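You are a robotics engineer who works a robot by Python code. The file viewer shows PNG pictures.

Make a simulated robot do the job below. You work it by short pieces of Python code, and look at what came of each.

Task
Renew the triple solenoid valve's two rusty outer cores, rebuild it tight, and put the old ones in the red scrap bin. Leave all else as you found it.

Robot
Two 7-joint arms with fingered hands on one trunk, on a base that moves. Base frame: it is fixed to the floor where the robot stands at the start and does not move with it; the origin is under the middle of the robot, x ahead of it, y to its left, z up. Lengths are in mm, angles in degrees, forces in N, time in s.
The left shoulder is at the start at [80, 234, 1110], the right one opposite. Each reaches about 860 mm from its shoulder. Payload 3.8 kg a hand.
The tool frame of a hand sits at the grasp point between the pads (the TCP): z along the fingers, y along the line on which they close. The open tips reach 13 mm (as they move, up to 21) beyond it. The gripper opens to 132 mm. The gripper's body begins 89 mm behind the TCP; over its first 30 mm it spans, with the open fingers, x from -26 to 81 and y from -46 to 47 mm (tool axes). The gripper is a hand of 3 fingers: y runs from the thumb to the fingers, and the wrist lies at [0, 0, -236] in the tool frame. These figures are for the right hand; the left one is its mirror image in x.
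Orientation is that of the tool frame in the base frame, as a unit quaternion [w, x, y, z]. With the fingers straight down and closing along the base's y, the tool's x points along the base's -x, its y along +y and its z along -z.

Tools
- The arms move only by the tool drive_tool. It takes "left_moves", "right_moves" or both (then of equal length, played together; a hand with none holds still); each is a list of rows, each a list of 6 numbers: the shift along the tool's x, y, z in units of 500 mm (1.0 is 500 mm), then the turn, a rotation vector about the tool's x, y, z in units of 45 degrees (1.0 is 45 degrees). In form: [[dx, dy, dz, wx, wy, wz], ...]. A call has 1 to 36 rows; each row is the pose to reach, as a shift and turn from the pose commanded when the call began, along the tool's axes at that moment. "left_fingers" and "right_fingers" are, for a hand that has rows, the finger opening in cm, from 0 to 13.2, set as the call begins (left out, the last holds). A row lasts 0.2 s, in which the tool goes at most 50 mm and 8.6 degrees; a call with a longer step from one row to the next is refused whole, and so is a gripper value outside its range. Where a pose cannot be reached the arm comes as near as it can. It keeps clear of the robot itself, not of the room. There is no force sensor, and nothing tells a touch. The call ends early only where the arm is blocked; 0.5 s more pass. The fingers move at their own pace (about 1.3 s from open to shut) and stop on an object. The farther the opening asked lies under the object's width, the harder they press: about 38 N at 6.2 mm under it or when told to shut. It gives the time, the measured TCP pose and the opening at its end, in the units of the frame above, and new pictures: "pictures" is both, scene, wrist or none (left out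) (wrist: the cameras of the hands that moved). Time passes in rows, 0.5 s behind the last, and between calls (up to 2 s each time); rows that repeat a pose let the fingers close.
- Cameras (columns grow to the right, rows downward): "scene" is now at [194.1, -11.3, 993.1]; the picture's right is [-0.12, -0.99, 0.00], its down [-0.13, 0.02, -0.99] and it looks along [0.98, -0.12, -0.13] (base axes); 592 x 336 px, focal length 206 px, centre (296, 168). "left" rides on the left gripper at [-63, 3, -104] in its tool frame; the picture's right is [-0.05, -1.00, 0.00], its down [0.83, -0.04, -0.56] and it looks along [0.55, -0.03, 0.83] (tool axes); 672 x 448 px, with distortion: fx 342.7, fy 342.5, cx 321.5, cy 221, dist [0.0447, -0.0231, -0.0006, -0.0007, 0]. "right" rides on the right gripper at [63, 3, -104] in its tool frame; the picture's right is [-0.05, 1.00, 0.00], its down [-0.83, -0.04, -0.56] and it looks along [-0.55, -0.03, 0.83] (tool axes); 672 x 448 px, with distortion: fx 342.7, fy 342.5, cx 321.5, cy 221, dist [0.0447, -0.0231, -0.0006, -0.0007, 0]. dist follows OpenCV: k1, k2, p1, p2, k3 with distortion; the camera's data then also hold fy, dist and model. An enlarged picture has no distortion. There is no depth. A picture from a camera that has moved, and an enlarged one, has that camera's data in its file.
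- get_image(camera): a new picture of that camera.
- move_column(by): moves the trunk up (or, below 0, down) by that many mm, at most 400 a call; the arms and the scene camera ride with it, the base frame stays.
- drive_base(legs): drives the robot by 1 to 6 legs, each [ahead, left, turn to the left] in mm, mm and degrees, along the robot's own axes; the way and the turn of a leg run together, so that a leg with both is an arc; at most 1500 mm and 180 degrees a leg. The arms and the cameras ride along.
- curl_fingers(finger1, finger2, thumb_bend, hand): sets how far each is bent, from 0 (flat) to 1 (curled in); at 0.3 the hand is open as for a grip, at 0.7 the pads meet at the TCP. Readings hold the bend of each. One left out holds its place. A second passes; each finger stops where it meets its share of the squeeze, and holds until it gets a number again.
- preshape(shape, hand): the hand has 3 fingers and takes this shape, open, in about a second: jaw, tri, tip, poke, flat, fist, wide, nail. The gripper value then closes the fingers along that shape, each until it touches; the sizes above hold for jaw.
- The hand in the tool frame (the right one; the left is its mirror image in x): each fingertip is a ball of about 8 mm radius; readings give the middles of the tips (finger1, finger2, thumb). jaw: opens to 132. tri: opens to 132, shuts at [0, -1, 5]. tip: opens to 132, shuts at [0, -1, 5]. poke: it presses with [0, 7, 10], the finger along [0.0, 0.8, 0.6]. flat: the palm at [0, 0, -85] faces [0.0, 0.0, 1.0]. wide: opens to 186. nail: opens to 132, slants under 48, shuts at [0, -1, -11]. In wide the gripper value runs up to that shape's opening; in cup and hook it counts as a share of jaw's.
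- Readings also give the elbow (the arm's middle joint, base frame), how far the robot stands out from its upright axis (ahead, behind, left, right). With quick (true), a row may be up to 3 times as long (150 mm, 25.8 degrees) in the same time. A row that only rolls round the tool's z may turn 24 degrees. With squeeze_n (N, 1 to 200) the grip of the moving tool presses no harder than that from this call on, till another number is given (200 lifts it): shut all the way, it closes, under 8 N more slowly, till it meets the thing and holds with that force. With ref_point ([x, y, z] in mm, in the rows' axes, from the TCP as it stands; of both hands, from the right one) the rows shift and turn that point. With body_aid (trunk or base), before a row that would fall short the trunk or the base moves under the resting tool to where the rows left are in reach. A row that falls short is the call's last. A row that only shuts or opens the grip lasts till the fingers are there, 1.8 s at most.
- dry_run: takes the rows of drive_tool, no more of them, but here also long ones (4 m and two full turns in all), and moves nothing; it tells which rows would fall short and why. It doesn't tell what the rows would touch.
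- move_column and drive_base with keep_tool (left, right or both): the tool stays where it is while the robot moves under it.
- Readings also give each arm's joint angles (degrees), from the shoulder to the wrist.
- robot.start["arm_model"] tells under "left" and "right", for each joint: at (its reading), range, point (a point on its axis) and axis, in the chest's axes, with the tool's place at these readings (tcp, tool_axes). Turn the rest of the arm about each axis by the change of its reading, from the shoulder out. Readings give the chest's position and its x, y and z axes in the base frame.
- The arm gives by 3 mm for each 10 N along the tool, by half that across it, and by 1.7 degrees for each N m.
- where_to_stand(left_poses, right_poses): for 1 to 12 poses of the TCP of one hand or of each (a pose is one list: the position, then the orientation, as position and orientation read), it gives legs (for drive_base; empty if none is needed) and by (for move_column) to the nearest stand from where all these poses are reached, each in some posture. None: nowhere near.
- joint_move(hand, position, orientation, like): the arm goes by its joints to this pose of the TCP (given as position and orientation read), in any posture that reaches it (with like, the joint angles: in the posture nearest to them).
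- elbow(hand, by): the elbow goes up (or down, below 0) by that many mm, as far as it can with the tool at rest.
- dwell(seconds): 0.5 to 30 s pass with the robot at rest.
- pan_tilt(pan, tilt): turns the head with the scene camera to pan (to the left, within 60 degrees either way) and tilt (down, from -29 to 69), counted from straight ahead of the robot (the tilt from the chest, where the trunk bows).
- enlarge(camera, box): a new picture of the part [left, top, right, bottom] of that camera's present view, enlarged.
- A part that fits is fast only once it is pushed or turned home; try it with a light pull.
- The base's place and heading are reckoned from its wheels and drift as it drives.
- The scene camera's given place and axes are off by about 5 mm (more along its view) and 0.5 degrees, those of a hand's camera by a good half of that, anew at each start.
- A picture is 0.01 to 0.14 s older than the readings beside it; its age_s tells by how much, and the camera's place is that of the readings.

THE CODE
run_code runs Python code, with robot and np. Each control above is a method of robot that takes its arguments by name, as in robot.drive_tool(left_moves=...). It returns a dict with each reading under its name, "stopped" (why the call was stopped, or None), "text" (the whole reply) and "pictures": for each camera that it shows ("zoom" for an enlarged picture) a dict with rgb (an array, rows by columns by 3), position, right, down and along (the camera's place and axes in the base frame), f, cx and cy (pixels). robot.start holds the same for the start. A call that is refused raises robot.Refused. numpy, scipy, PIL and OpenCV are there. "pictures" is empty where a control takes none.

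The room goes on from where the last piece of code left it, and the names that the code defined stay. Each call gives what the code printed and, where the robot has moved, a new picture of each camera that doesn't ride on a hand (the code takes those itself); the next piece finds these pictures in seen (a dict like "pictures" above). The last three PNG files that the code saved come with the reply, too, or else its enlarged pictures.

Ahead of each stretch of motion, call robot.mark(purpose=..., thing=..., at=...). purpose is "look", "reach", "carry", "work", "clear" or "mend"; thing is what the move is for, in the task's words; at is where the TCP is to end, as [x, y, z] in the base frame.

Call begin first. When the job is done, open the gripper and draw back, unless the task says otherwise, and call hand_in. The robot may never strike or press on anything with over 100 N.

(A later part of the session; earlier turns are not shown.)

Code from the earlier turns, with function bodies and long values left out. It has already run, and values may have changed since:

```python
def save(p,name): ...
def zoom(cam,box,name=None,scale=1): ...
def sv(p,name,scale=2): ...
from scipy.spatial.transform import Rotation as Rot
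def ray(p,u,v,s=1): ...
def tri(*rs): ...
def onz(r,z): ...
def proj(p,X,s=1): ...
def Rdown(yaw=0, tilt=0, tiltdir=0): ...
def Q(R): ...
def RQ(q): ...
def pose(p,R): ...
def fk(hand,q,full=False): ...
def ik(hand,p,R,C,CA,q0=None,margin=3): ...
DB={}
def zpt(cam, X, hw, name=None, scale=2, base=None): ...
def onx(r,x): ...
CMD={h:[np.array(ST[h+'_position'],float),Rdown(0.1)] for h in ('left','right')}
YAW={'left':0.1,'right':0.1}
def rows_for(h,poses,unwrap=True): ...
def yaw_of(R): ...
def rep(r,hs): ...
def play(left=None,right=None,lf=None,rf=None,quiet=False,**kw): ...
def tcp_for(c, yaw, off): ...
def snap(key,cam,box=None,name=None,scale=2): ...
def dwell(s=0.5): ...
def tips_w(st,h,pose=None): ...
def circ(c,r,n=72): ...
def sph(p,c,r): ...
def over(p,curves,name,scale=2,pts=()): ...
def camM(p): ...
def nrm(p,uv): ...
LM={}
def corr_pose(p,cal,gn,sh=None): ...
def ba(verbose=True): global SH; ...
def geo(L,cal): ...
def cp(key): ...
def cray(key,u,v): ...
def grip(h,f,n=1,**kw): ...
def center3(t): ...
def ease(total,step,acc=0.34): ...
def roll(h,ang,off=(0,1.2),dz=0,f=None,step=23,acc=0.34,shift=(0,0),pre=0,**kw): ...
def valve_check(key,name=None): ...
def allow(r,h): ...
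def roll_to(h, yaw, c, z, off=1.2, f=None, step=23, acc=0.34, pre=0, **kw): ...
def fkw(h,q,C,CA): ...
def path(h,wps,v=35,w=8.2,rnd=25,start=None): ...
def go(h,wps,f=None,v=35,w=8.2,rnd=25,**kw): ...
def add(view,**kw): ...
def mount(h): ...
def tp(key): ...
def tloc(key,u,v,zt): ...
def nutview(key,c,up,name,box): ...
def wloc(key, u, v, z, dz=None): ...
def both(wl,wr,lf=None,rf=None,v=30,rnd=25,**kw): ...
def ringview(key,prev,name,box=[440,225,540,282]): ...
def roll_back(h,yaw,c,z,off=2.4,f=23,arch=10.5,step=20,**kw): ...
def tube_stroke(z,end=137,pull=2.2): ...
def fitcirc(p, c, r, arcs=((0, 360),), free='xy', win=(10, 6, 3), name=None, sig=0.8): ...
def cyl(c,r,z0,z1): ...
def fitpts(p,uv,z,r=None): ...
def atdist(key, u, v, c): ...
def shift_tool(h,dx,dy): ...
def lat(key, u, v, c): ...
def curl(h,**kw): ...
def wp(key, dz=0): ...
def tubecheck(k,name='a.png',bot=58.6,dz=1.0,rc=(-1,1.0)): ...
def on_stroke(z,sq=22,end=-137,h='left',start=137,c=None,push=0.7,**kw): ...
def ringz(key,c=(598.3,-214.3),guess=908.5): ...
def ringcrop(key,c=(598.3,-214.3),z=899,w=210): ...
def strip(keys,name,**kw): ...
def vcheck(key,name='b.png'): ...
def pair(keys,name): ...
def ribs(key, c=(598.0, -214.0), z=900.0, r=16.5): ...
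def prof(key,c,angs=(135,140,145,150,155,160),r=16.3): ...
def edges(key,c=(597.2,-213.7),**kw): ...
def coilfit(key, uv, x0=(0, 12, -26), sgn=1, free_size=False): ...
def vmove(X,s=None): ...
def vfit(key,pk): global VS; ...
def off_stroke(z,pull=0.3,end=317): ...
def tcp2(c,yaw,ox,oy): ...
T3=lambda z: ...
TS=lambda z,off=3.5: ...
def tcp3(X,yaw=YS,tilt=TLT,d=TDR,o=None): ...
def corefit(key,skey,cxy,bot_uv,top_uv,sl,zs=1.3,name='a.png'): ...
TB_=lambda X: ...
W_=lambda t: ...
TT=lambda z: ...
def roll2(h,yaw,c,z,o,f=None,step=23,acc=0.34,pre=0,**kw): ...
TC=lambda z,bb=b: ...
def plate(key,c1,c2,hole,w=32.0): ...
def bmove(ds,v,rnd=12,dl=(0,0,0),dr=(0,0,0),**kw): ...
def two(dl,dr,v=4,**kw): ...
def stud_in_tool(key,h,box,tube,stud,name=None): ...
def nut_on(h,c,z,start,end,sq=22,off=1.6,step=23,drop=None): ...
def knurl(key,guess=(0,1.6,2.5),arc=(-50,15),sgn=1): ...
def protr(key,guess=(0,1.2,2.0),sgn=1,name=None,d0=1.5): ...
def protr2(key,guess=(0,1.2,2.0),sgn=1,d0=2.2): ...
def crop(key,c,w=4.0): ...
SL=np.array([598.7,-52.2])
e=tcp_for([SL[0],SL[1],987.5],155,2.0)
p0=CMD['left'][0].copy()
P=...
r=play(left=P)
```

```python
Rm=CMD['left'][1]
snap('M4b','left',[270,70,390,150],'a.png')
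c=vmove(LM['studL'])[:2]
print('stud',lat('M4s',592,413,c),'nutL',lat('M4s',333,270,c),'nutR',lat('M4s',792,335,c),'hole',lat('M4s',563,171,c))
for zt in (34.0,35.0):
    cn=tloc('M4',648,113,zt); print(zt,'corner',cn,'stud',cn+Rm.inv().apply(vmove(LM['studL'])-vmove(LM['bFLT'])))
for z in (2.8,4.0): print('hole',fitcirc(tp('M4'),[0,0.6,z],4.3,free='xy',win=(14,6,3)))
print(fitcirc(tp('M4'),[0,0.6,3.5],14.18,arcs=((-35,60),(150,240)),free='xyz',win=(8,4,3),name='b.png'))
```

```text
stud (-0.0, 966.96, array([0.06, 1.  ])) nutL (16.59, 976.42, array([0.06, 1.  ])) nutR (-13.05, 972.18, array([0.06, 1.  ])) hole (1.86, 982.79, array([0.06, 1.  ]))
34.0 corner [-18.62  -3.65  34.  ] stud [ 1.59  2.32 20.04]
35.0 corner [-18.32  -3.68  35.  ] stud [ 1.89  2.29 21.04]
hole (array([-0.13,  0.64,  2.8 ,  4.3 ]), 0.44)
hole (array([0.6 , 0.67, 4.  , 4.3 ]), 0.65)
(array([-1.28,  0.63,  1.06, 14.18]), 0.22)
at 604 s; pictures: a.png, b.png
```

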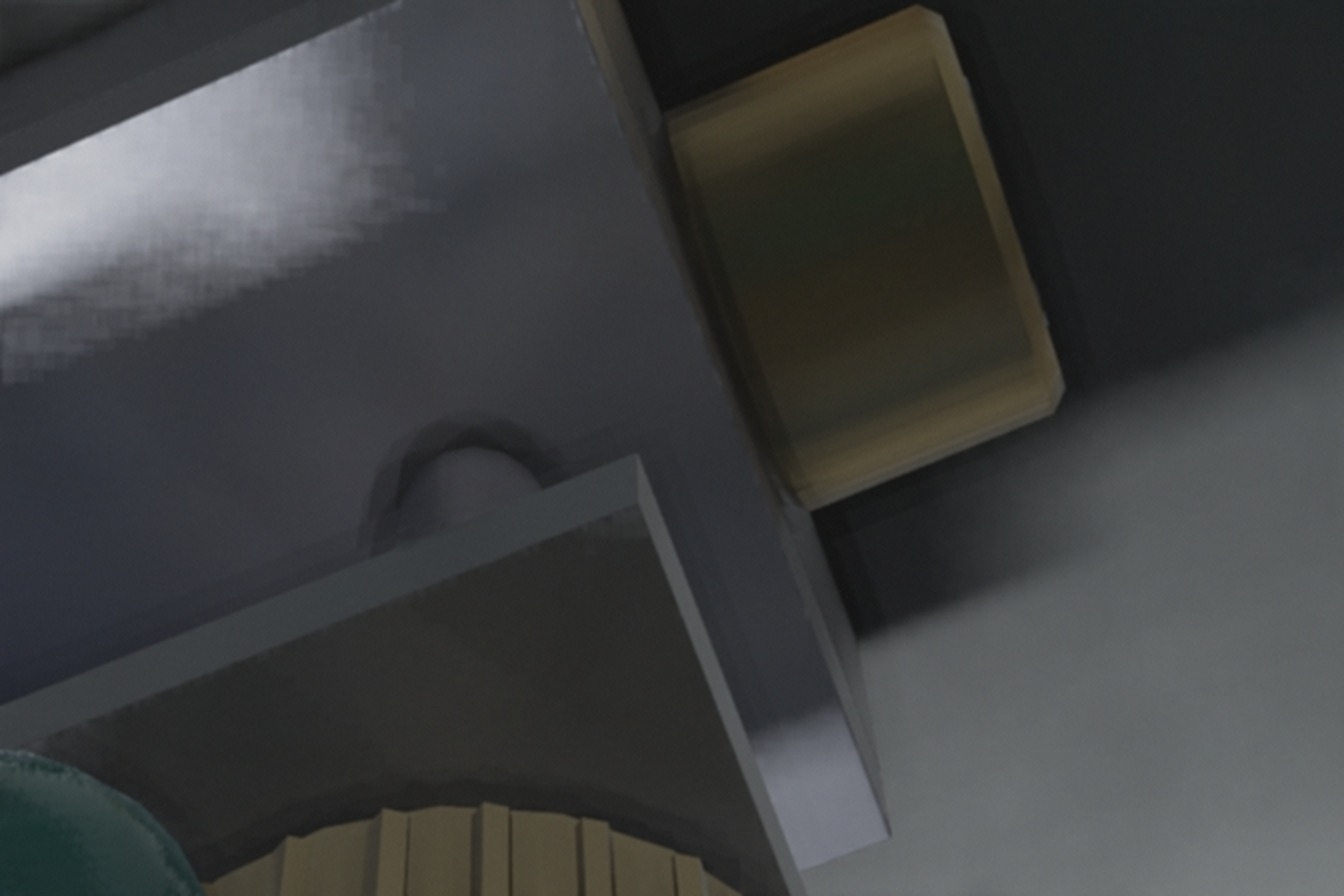

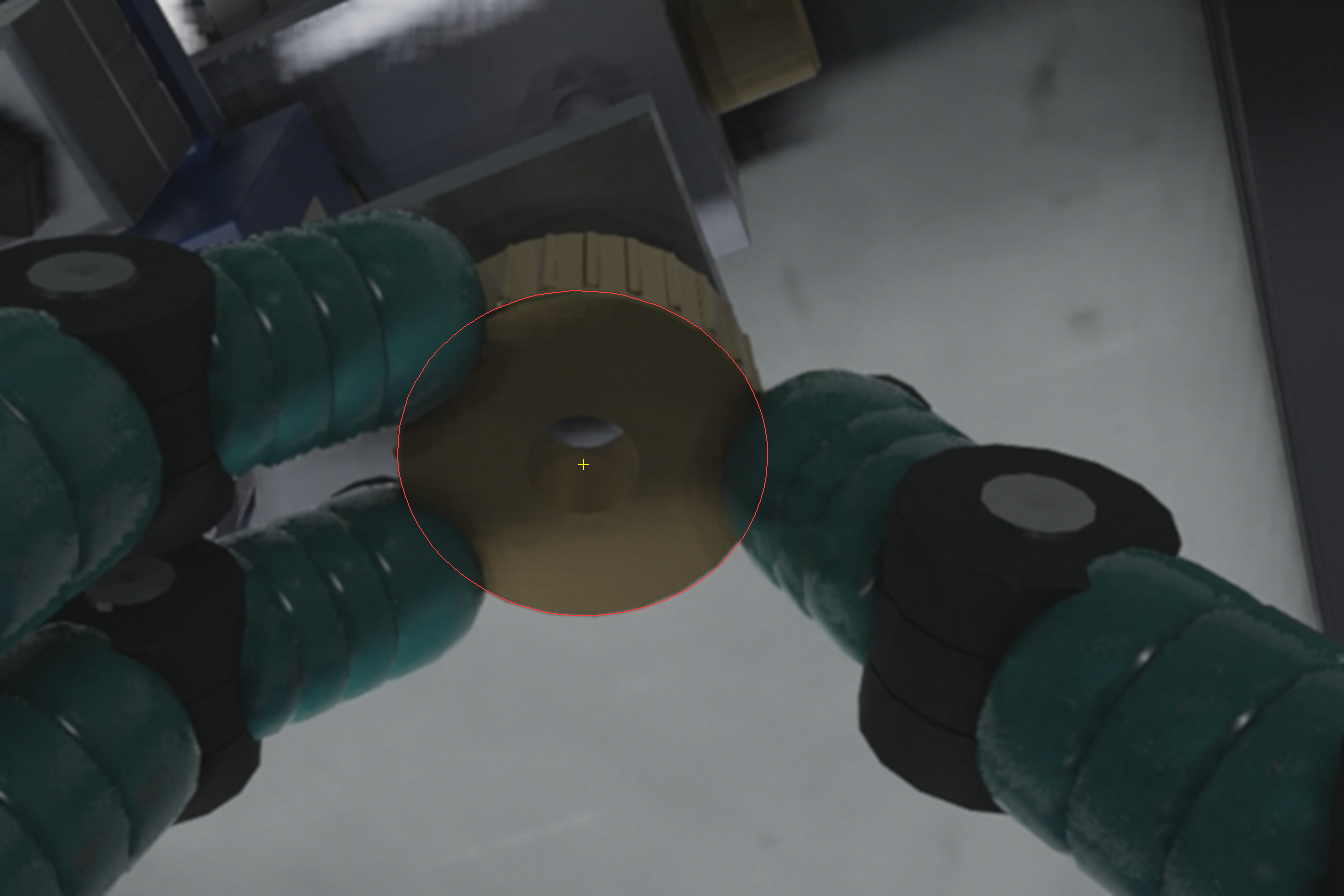

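```python
p=shift_tool('left',1.2,1.6); p[2]=984.6
r=go('left',[(p,155)],v=4)
snap('M5','left',[212,90,452,290],'a.png')
nutview('M5s',vmove(LM['studL']),14.7,'c.png',[233,138,333,195])
```

```text
left t 604.8 pos [598.7 -51.7 984.7] err [-1.26  0.64  0.1 ] rot err [ 0.11 -0.02 -0.07] yaw 155.0 w 19.5 tips [[-11.8, 17.2, 5.2], [12.3, 16.5, 4.9], [-0.3, -17.4, 4.4]] q [140.2, 43.0, -88.8, 112.6, -63.5, 76.9, 159.7]
at 605 s; pictures: scene, a.png, c.png
```

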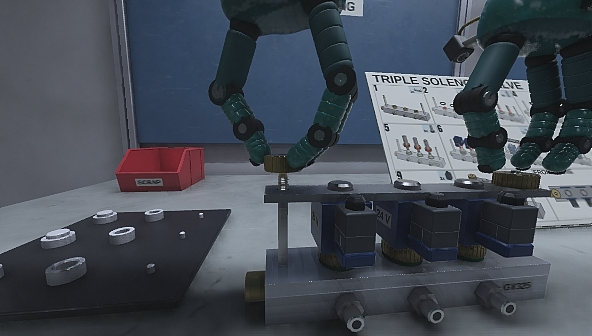

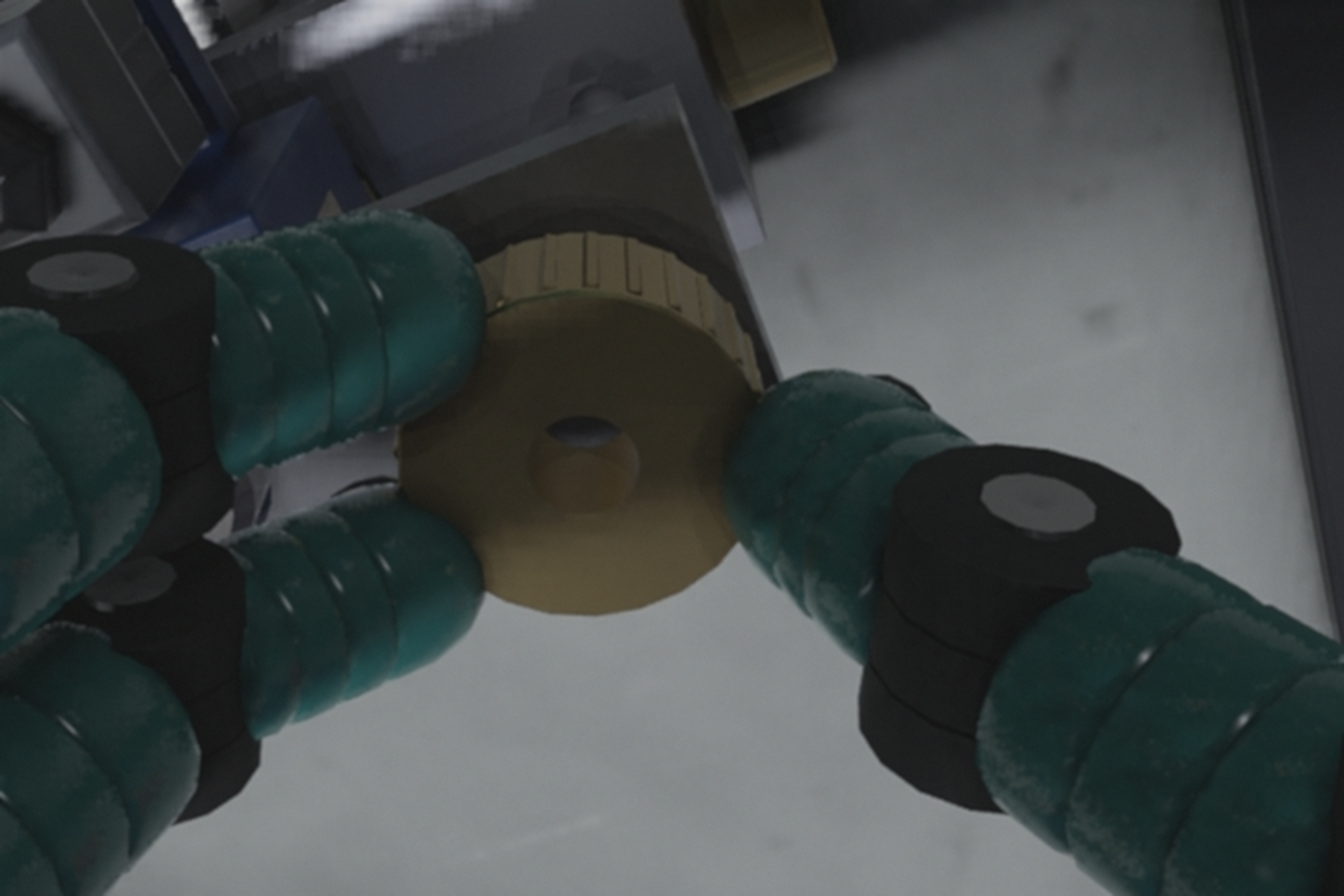

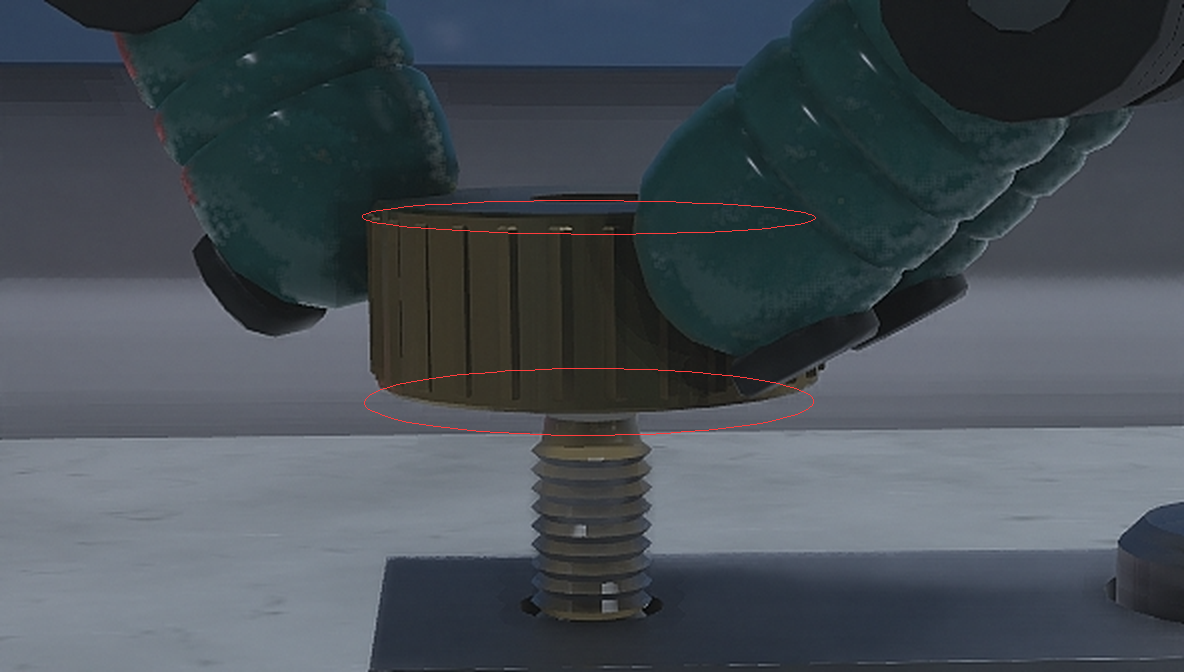

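```python
cn=tloc('M5',672,105,31.1); s=cn+Rm.inv().apply(vmove(LM['studL'])-vmove(LM['bFLT'])); print(cn,s)
d=np.clip((s[:2]-[0,0.64])*0.7,-1,1); print(d)
p=shift_tool('left',*d); p1=p.copy(); p1[2]=983; p[2]=973.9
r=go('left',[(p1,155),(p,155)],v=3,rnd=1)
snap('M6','left',[212,90,452,290],'a.png')
print('hole',fitcirc(tp('M6'),[0,0.6,2.9],4.3,free='xy',win=(8,4,3)))
nutview('M6s',vmove(LM['studL']),5,'c.png',[233,148,333,205])
```

```text
[-20.28  -5.59  31.1 ] [-0.07  0.39 17.14]
[-0.05 -0.18]
left t 606.0 pos [598.6 -49.1 974.5] err [-1.39  3.06  0.6 ] rot err [ 0.11 -0.02 -0.07] yaw 155.0 w 19.6 tips [[-11.8, 17.2, 5.2], [12.3, 16.5, 4.9], [-0.3, -17.4, 4.4]] q [139.3, 42.8, -89.5, 113.4, -64.8, 75.8, 160.2]
hole (array([-0.18,  0.76,  2.9 ,  4.3 ]), 0.5)
at 606 s; pictures: scene, a.png, c.png
```

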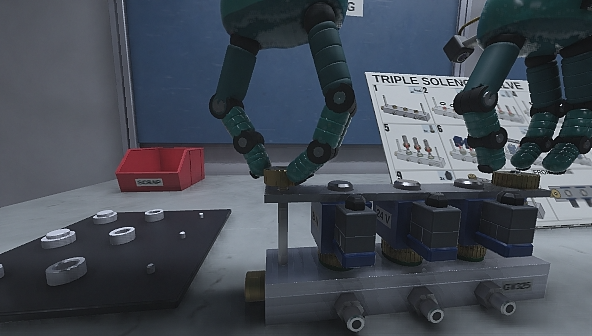

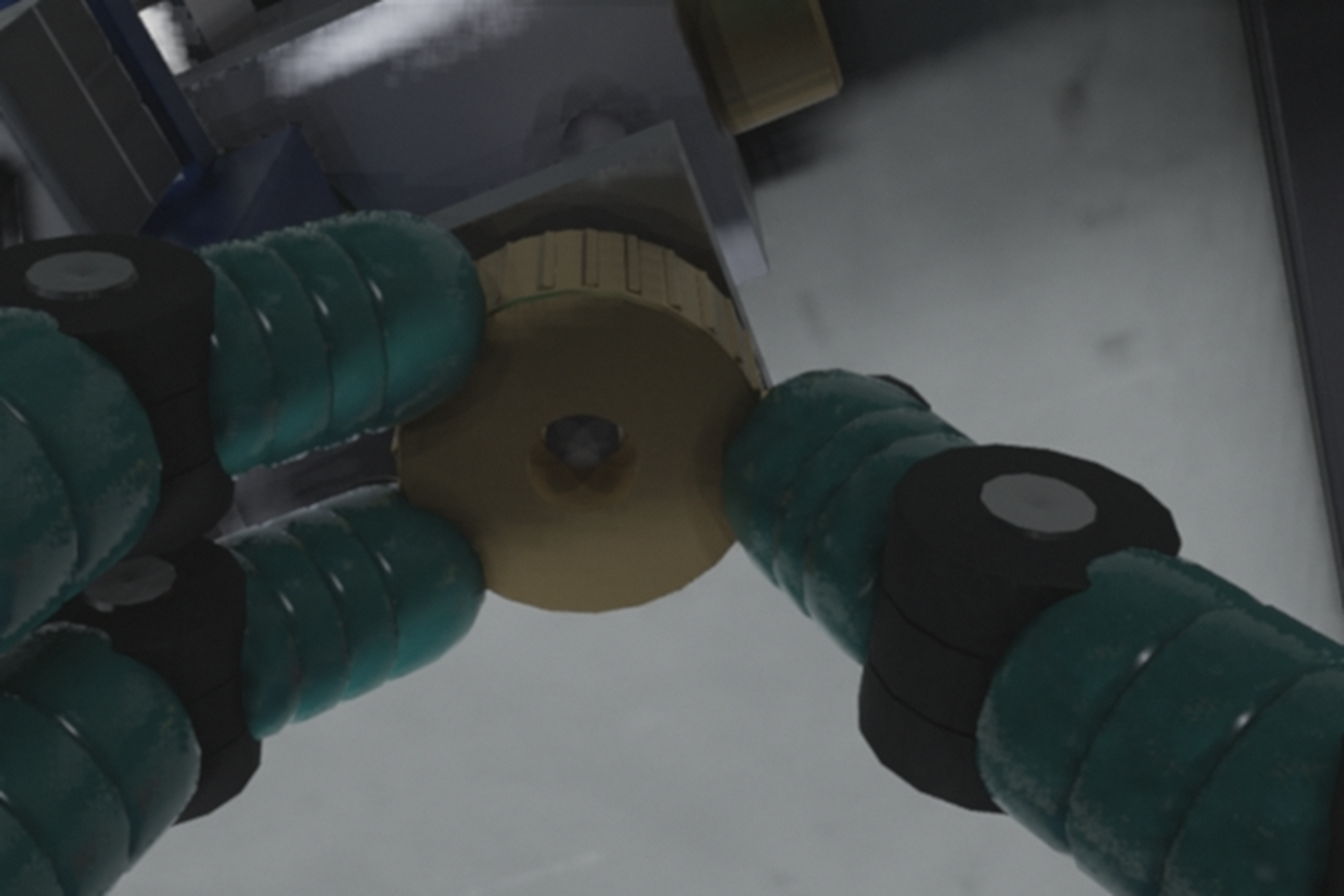

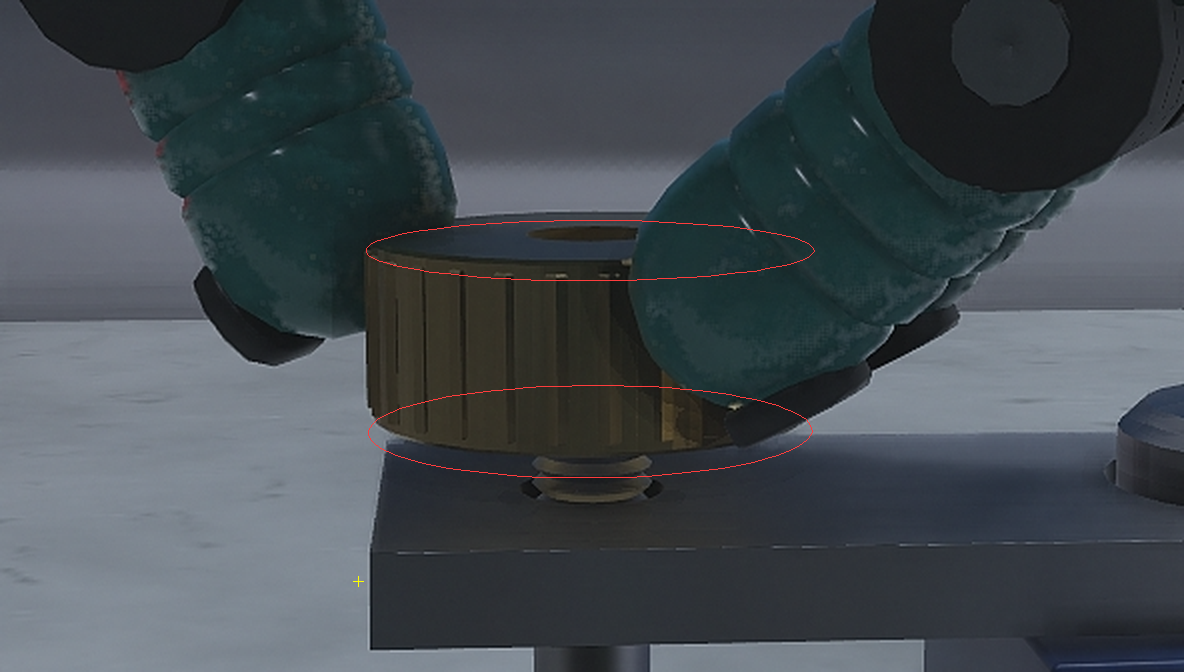

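```python
print('M4s stud top',lat('M4s',592,413,c),'hole',lat('M4s',593,604,c))
print('B117 stud top',lat('B117',300,63,c),'hole',lat('B117',299,250,c))
print('B116 stud top',lat('B116',297,79,c),'hole',lat('B116',303,225,c))
print('M6s nut top',lat('M6s',592,233,c),'hole',lat('M6s',592,487,c))
print('S12 stud top',lat('S12',490,464,c),'nut top',lat('S12',490,484,c))
snap('B6','scene',[255,165,365,227],'a.png');
```

```text
M4s stud top (-0.0, 966.96, array([0.06, 1.  ])) hole (-0.06, 954.17, array([0.06, 1.  ]))
B117 stud top (0.24, 966.89, array([0.06, 1.  ])) hole (0.32, 953.23, array([0.06, 1.  ]))
B116 stud top (0.1, 967.05, array([0.06, 1.  ])) hole (-0.32, 956.35, array([0.06, 1.  ]))
M6s nut top (-0.03, 971.18, array([0.06, 1.  ])) hole (-0.02, 954.18, array([0.06, 1.  ]))
S12 stud top (0.25, 966.56, array([0.06, 1.  ])) nut top (0.25, 964.69, array([0.06, 1.  ]))
at 606 s; pictures: a.png
```

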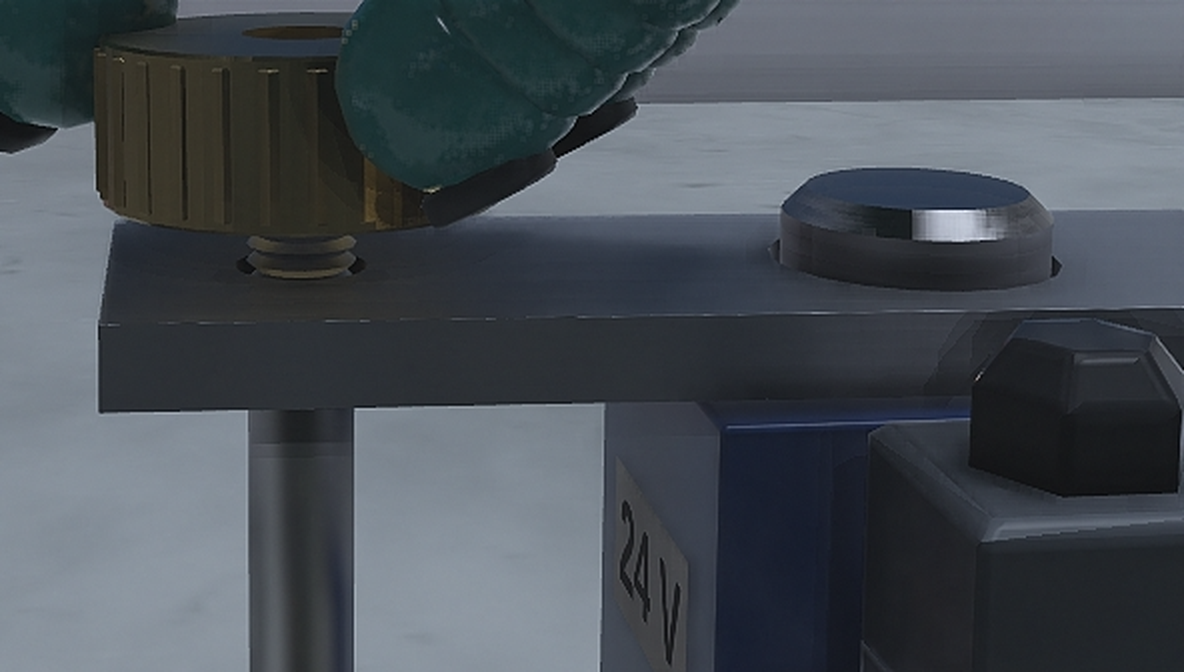

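```python
snap('N118','right',[255,110,405,210],'b.png'); print(knurl('N118',(0,1,13)),protr('N118',(0,1,13),d0=2.1,name='b.png'))
snap('B7','scene',[470,150,570,207],'a.png');
sv(DB['V3'],'c.png',2)
```

```text
(array([-0.05,  0.83]), np.float64(31.0), {24: -4.07, 26: 2.58, 28: 1.42, 30: 0.53}) (np.float64(2.26), np.float64(-0.0), 0.17, 0.23)
at 606 s; pictures: b.png, a.png, c.png
```

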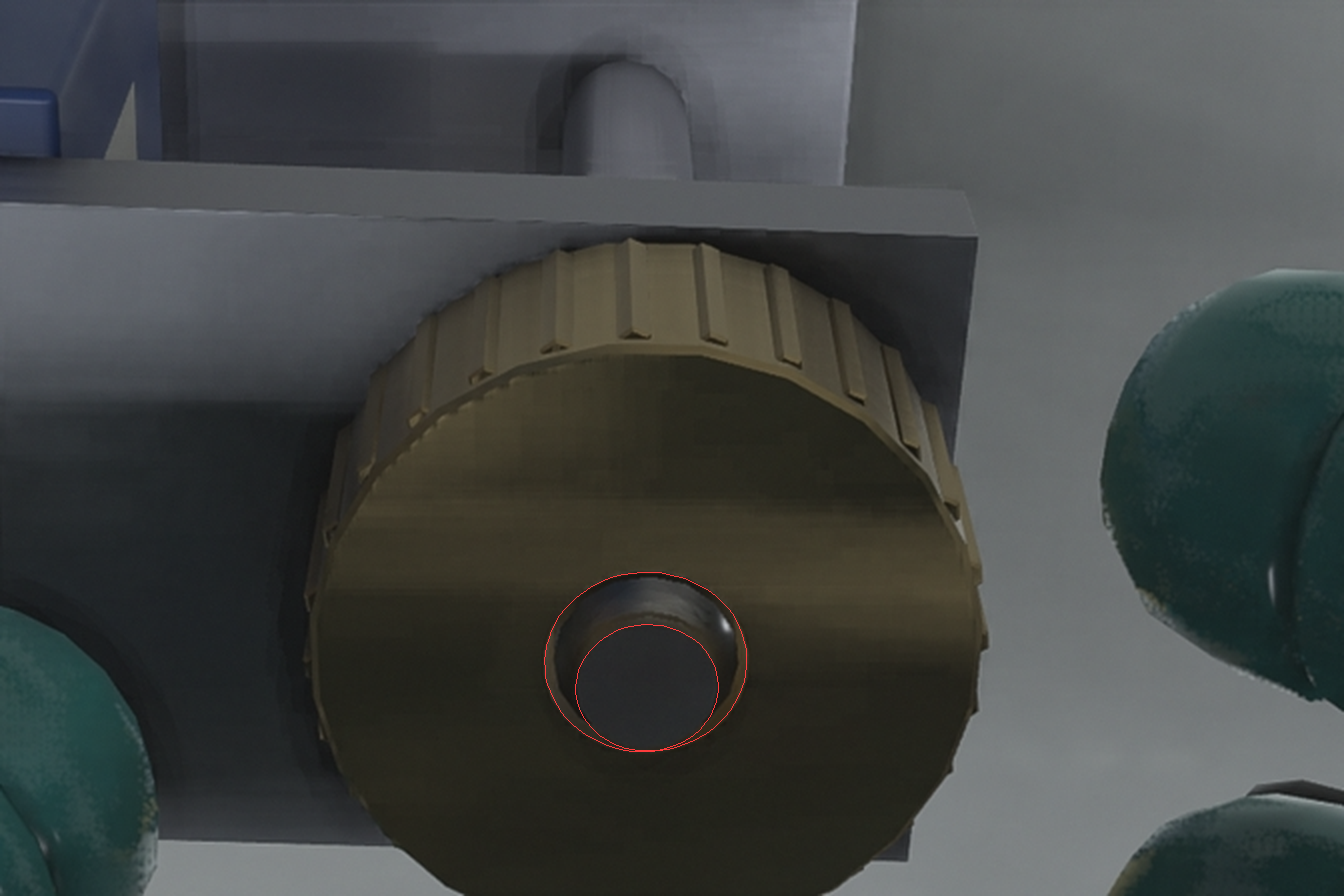

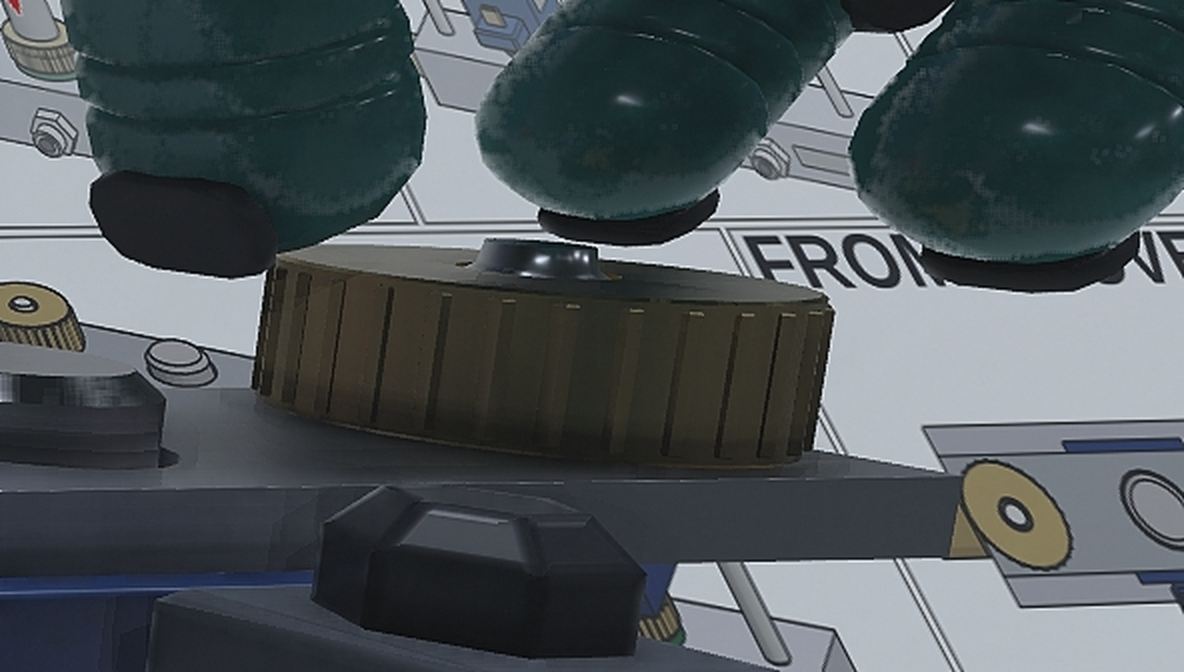

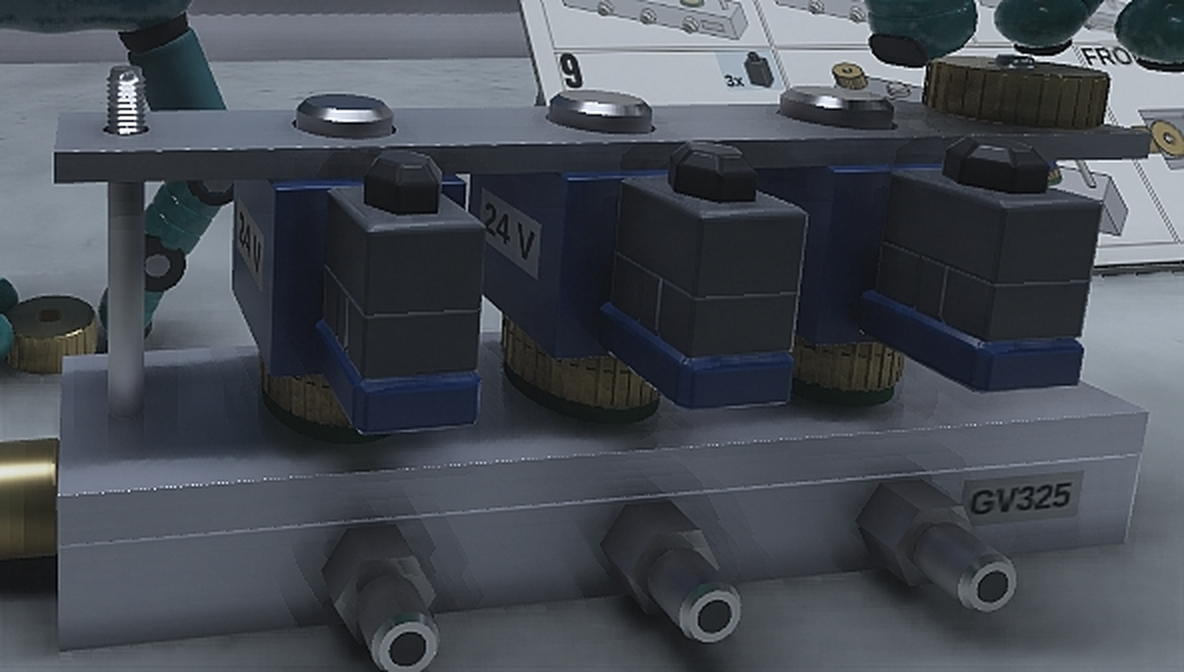

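```python
print('first found',protr('R3',(-1,0.7,2),d0=2.2),protr('R4',(-2,1.7,3),d0=2.2))
SL=np.array([599.2,-52.6])
robot.mark(purpose='work',thing='left thumb nut',at=[599.,-52.,971.])
h='left'; p0,R0=CMD[h]; o=np.array([0,0.8,0]); c0=p0+R0.apply(o); P=[(p0+[0,0,-0.8],R0),(p0+[0,0,-1.5],R0)]
c0=c0+[0,0,-1.5]; c1=np.array([SL[0],SL[1],971.0]); ang=-180-YAW[h]
for s in ease(ang,20,0.34):
    R=Rot.from_euler('z',ang*s,degrees=True)*R0; cc=c0+(c1-c0)*np.array([min(1,3*s),min(1,3*s),s]); P.append((cc-R.apply(o),R))
r=play(left=P); print(center3(r['left_fingertips']))
snap('M7','left',[212,90,452,290],'a.png')
nutview('M7s',vmove(LM['studL']),3.85,'c.png',[233,148,333,205])
```

```text
first found (np.float64(1.89), np.float64(0.06), 0.69, 0.24) (np.float64(1.97), np.float64(0.01), 0.17, 0.23)
left t 610.5 pos [598.  -49.4 971.6] err [-1.2  2.4  0.6] rot err [-0.34  0.   -0.23] yaw -180.0 w 20.0 tips [[-11.8, 17.2, 5.2], [11.9, 15.6, 5.3], [-0.3, -17.4, 4.4]] q [112.9, 35.7, -59.2, 113.4, -80.7, 102.4, -166.4]
(array([-0.95,  1.6 ]), np.float64(19.00636087711676))
at 610 s; pictures: scene, a.png, c.png
```

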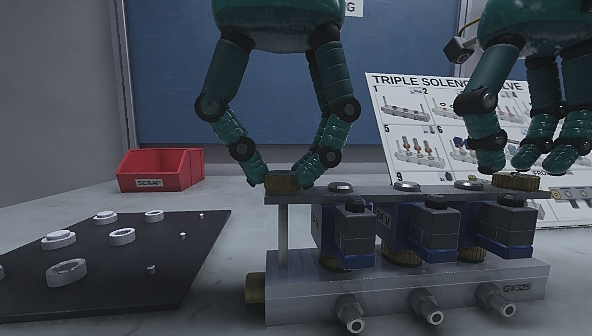

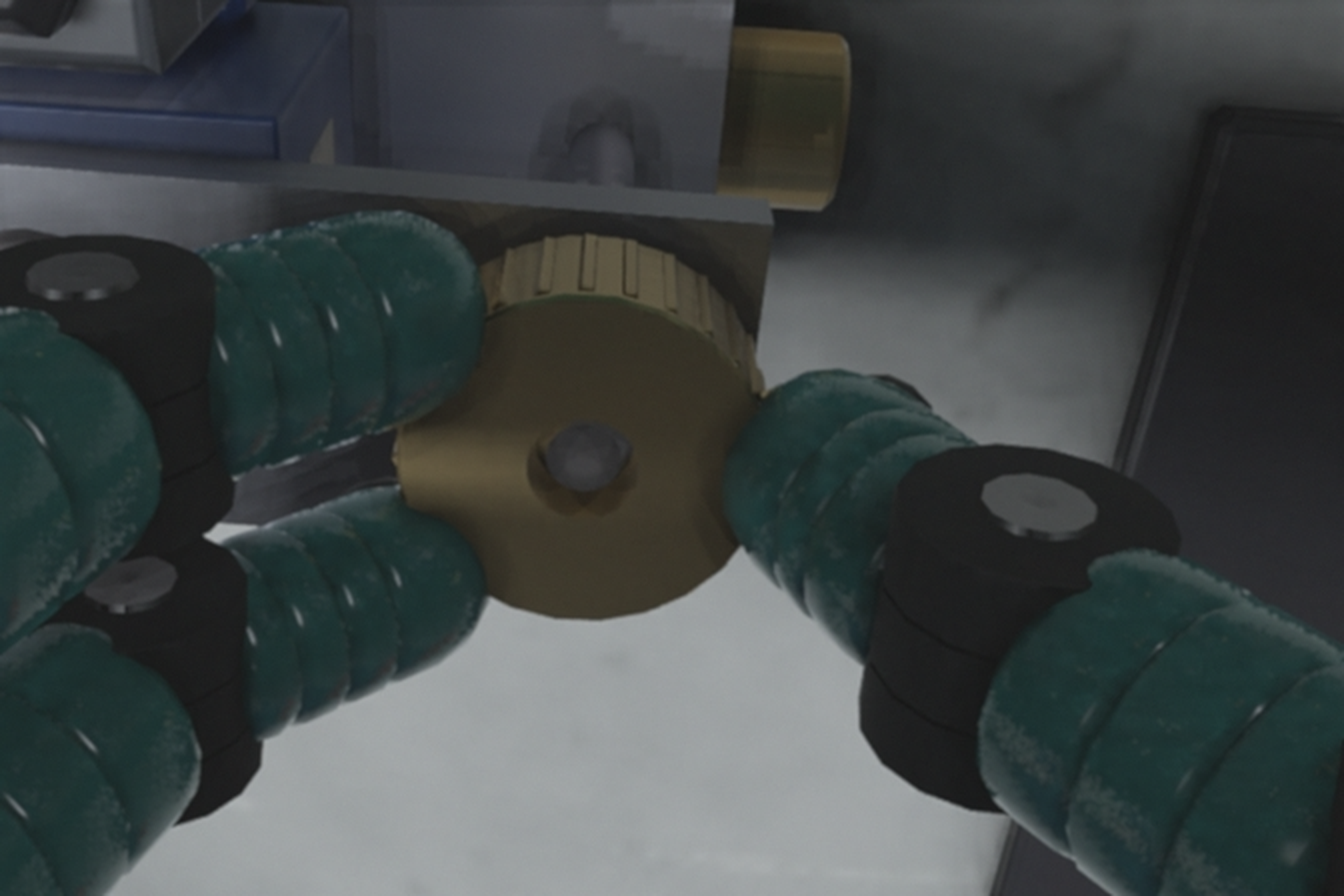

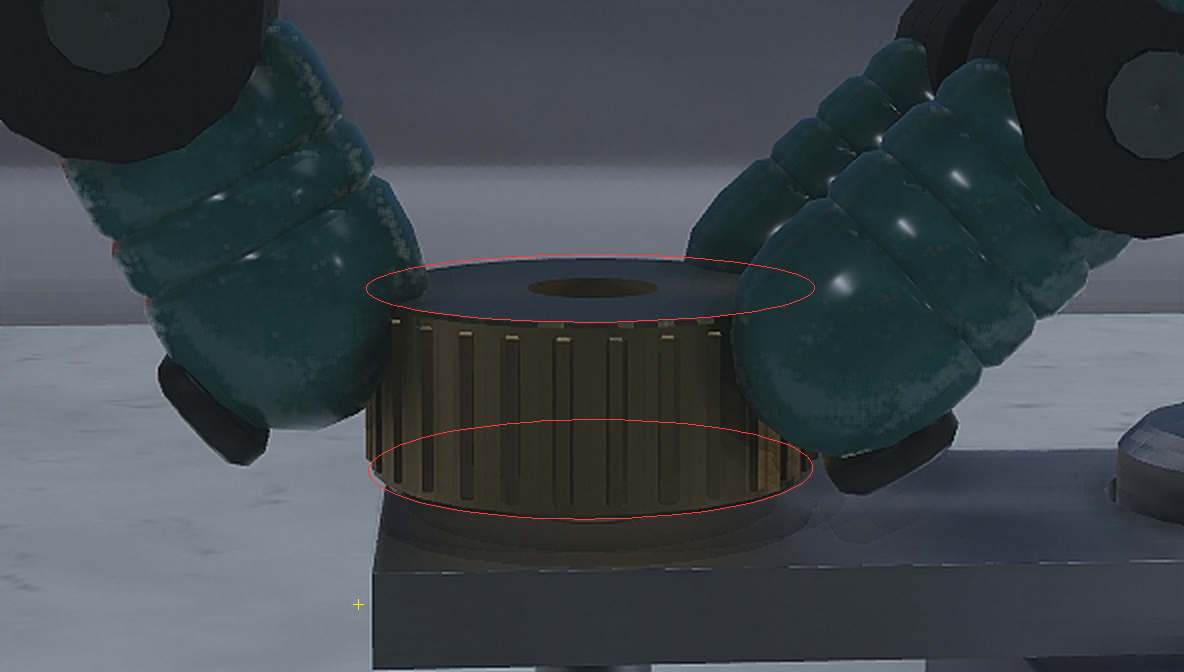

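```python
r=nut_on('left',SL,971.4,155,-180,off=1.1)
nutview('M8s',vmove(LM['studL']),2.7,'a.png',[233,148,333,205])
if not r['stopped']:
    r=nut_on('left',SL,970.4,155,-180,off=1.1,drop=1.0)
nutview('M9s',vmove(LM['studL']),1.53,'b.png',[233,148,333,205])
snap('M9','left',[250,130,400,230],'c.png');
```

```text
grip (array([0.43, 1.11]), np.float64(20.111029934101158)) 22.8
left t 620.2 pos [599.8 -48.5 969.5] err [ 0.6   3.   -0.74] rot err [-0.34  0.23 -0.11] yaw -180.0 w 22.0 tips [[-12.0, 16.4, 4.8], [12.1, 17.9, 4.9], [0.4, -18.6, 2.2]] q [113.1, 36.0, -59.6, 113.5, -80.5, 102.0, -166.6]
(array([1.04, 1.32]), np.float64(19.931726202623313))
grip (array([1.23, 2.33]), np.float64(20.175596247240804)) 22.1
left t 630.0 pos [598.8 -49.2 966.7] err [-0.4  2.3 -2.7] rot err [-0.11  0.11  0.11] yaw -180.0 w 21.0 tips [[-11.6, 17.1, 4.8], [12.0, 17.6, 5.0], [0.2, -18.9, 3.2]] q [113.4, 35.9, -60.0, 113.4, -80.5, 101.8, -166.2]
(array([0.54, 1.15]), np.float64(20.049353065030335))
at 630 s; pictures: scene, a.png, b.png, c.png
```

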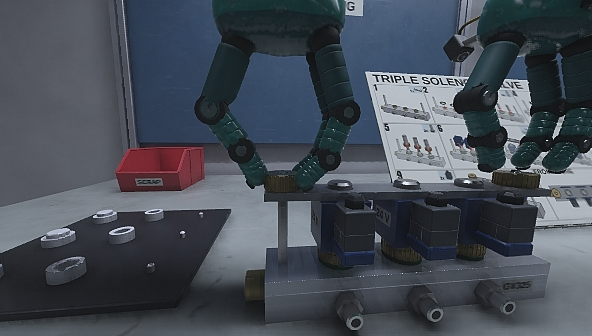

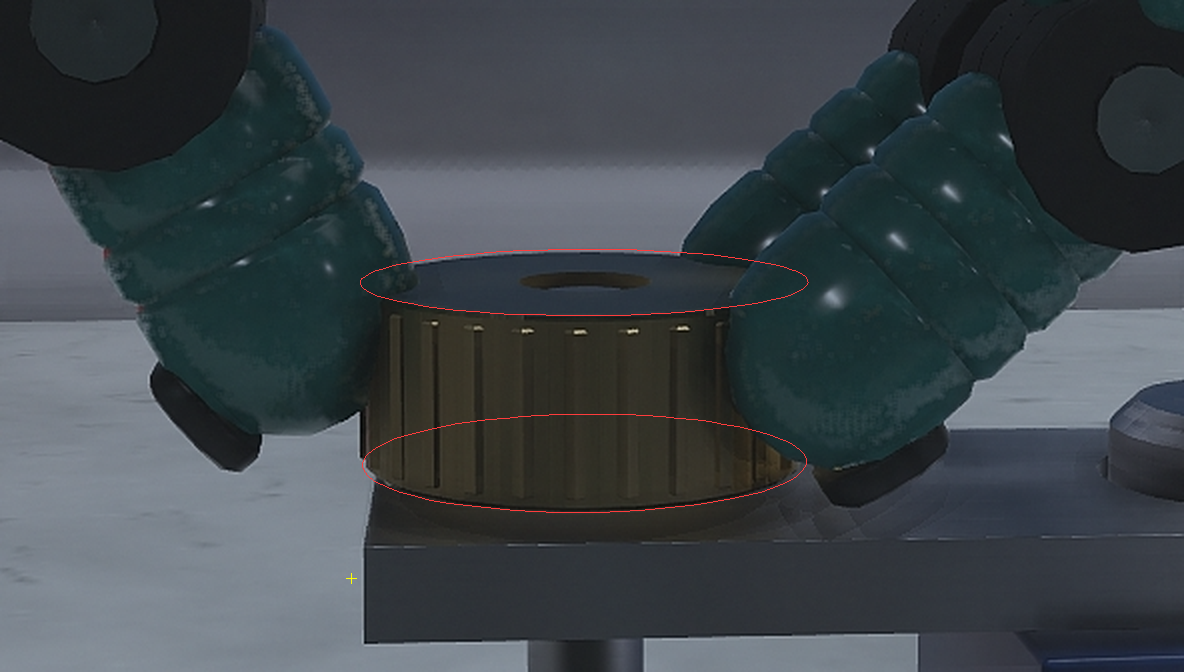

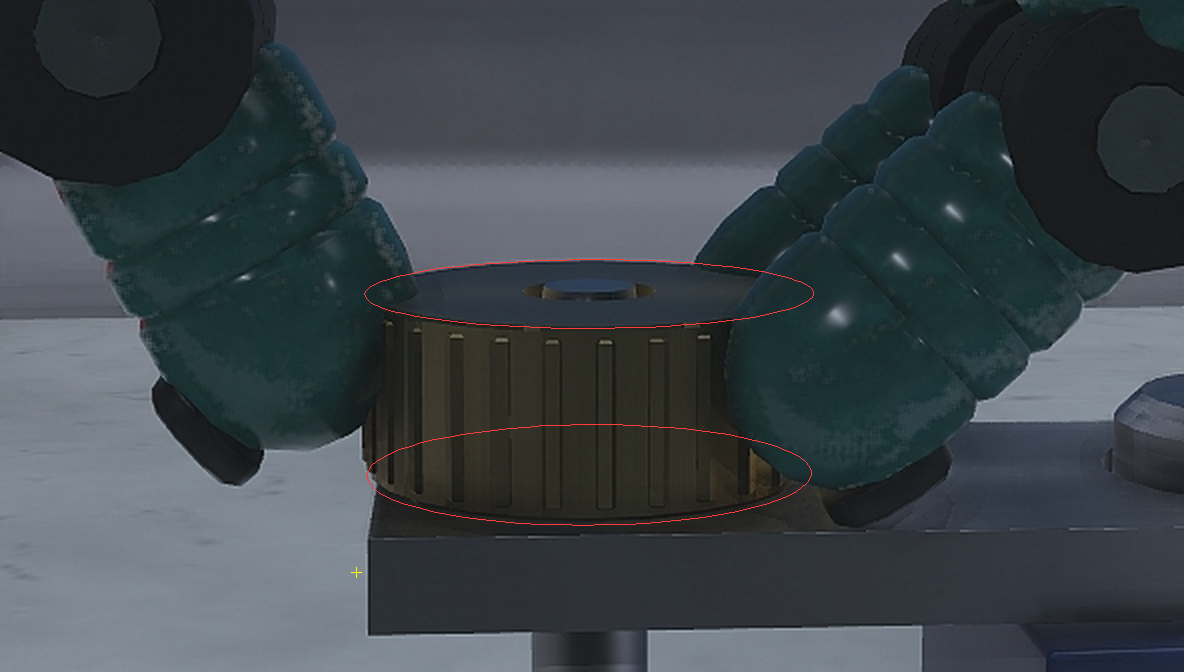

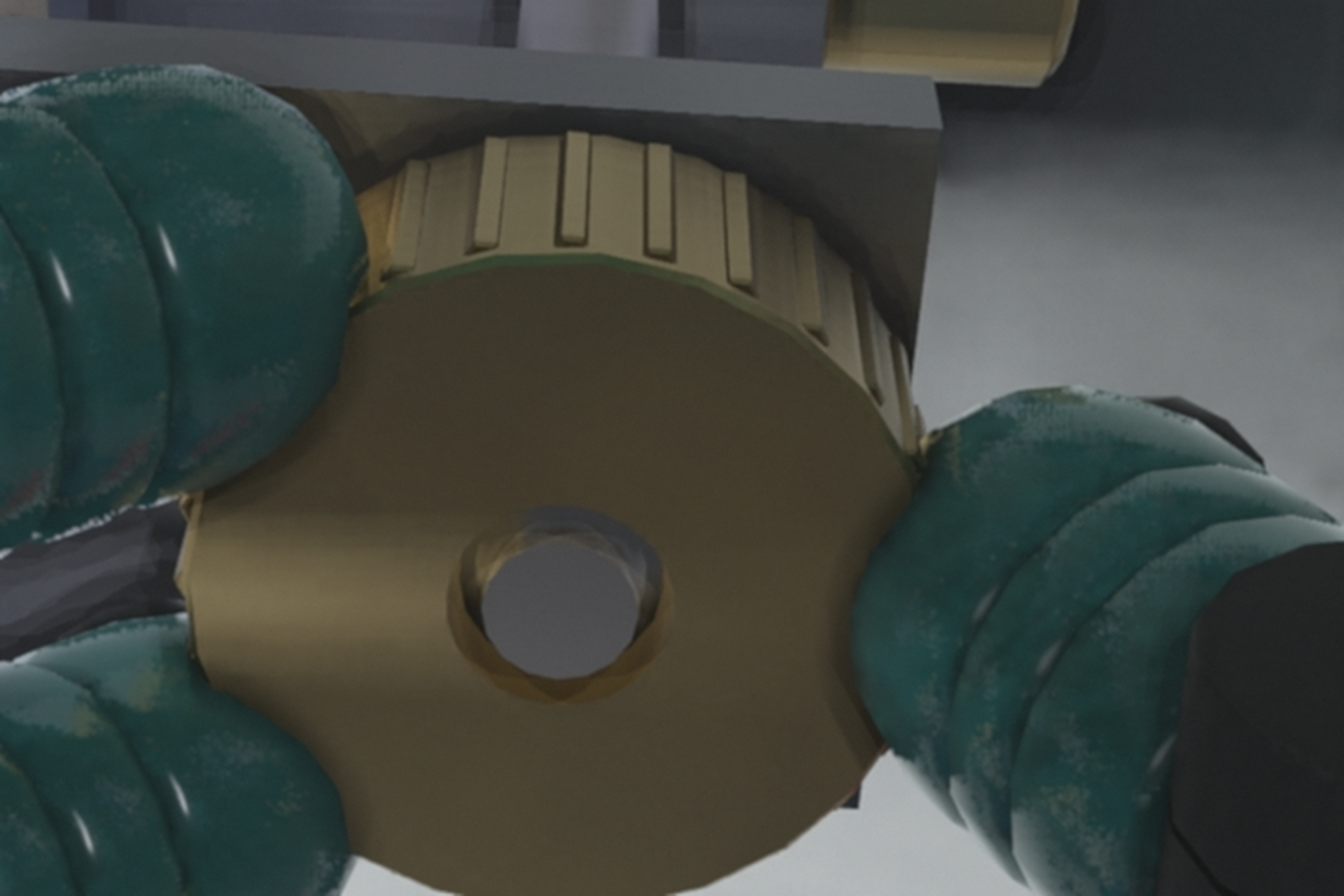

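```python
r=nut_on('left',SL,969.7,155,-180,off=1.1,drop=0.5,sq=24,step=20)
def hiz(key):
    snap(key,'scene',[262,160,312,188]); return key
nutview('M10s',vmove(LM['studL']),0.37,'b.png',[233,148,333,205])
snap('M10','left',[250,130,400,230],'c.png'); print(protr('M10',(0,1.2,2.5),sgn=-1,d0=1.4,name='c.png'))
```

```text
grip (array([-0.85,  1.59]), np.float64(20.000104440966687)) 20.8
left t 640.6 pos [598.7 -50.  967.5] err [-0.5  1.5 -1.7] rot err [-0.   -0.11 -0.34] yaw -180.0 w 20.1 tips [[-12.7, 17.7, 5.2], [12.1, 16.4, 5.5], [0.3, -17.9, 4.1]] q [115.2, 37.1, -62.5, 113.8, -79.5, 99.2, -166.9]
(array([-1.1 ,  1.76]), np.float64(19.711728981836288))
(np.float64(1.8), np.float64(-0.13), 0.39, 0.05)
at 641 s; pictures: scene, b.png, c.png
```

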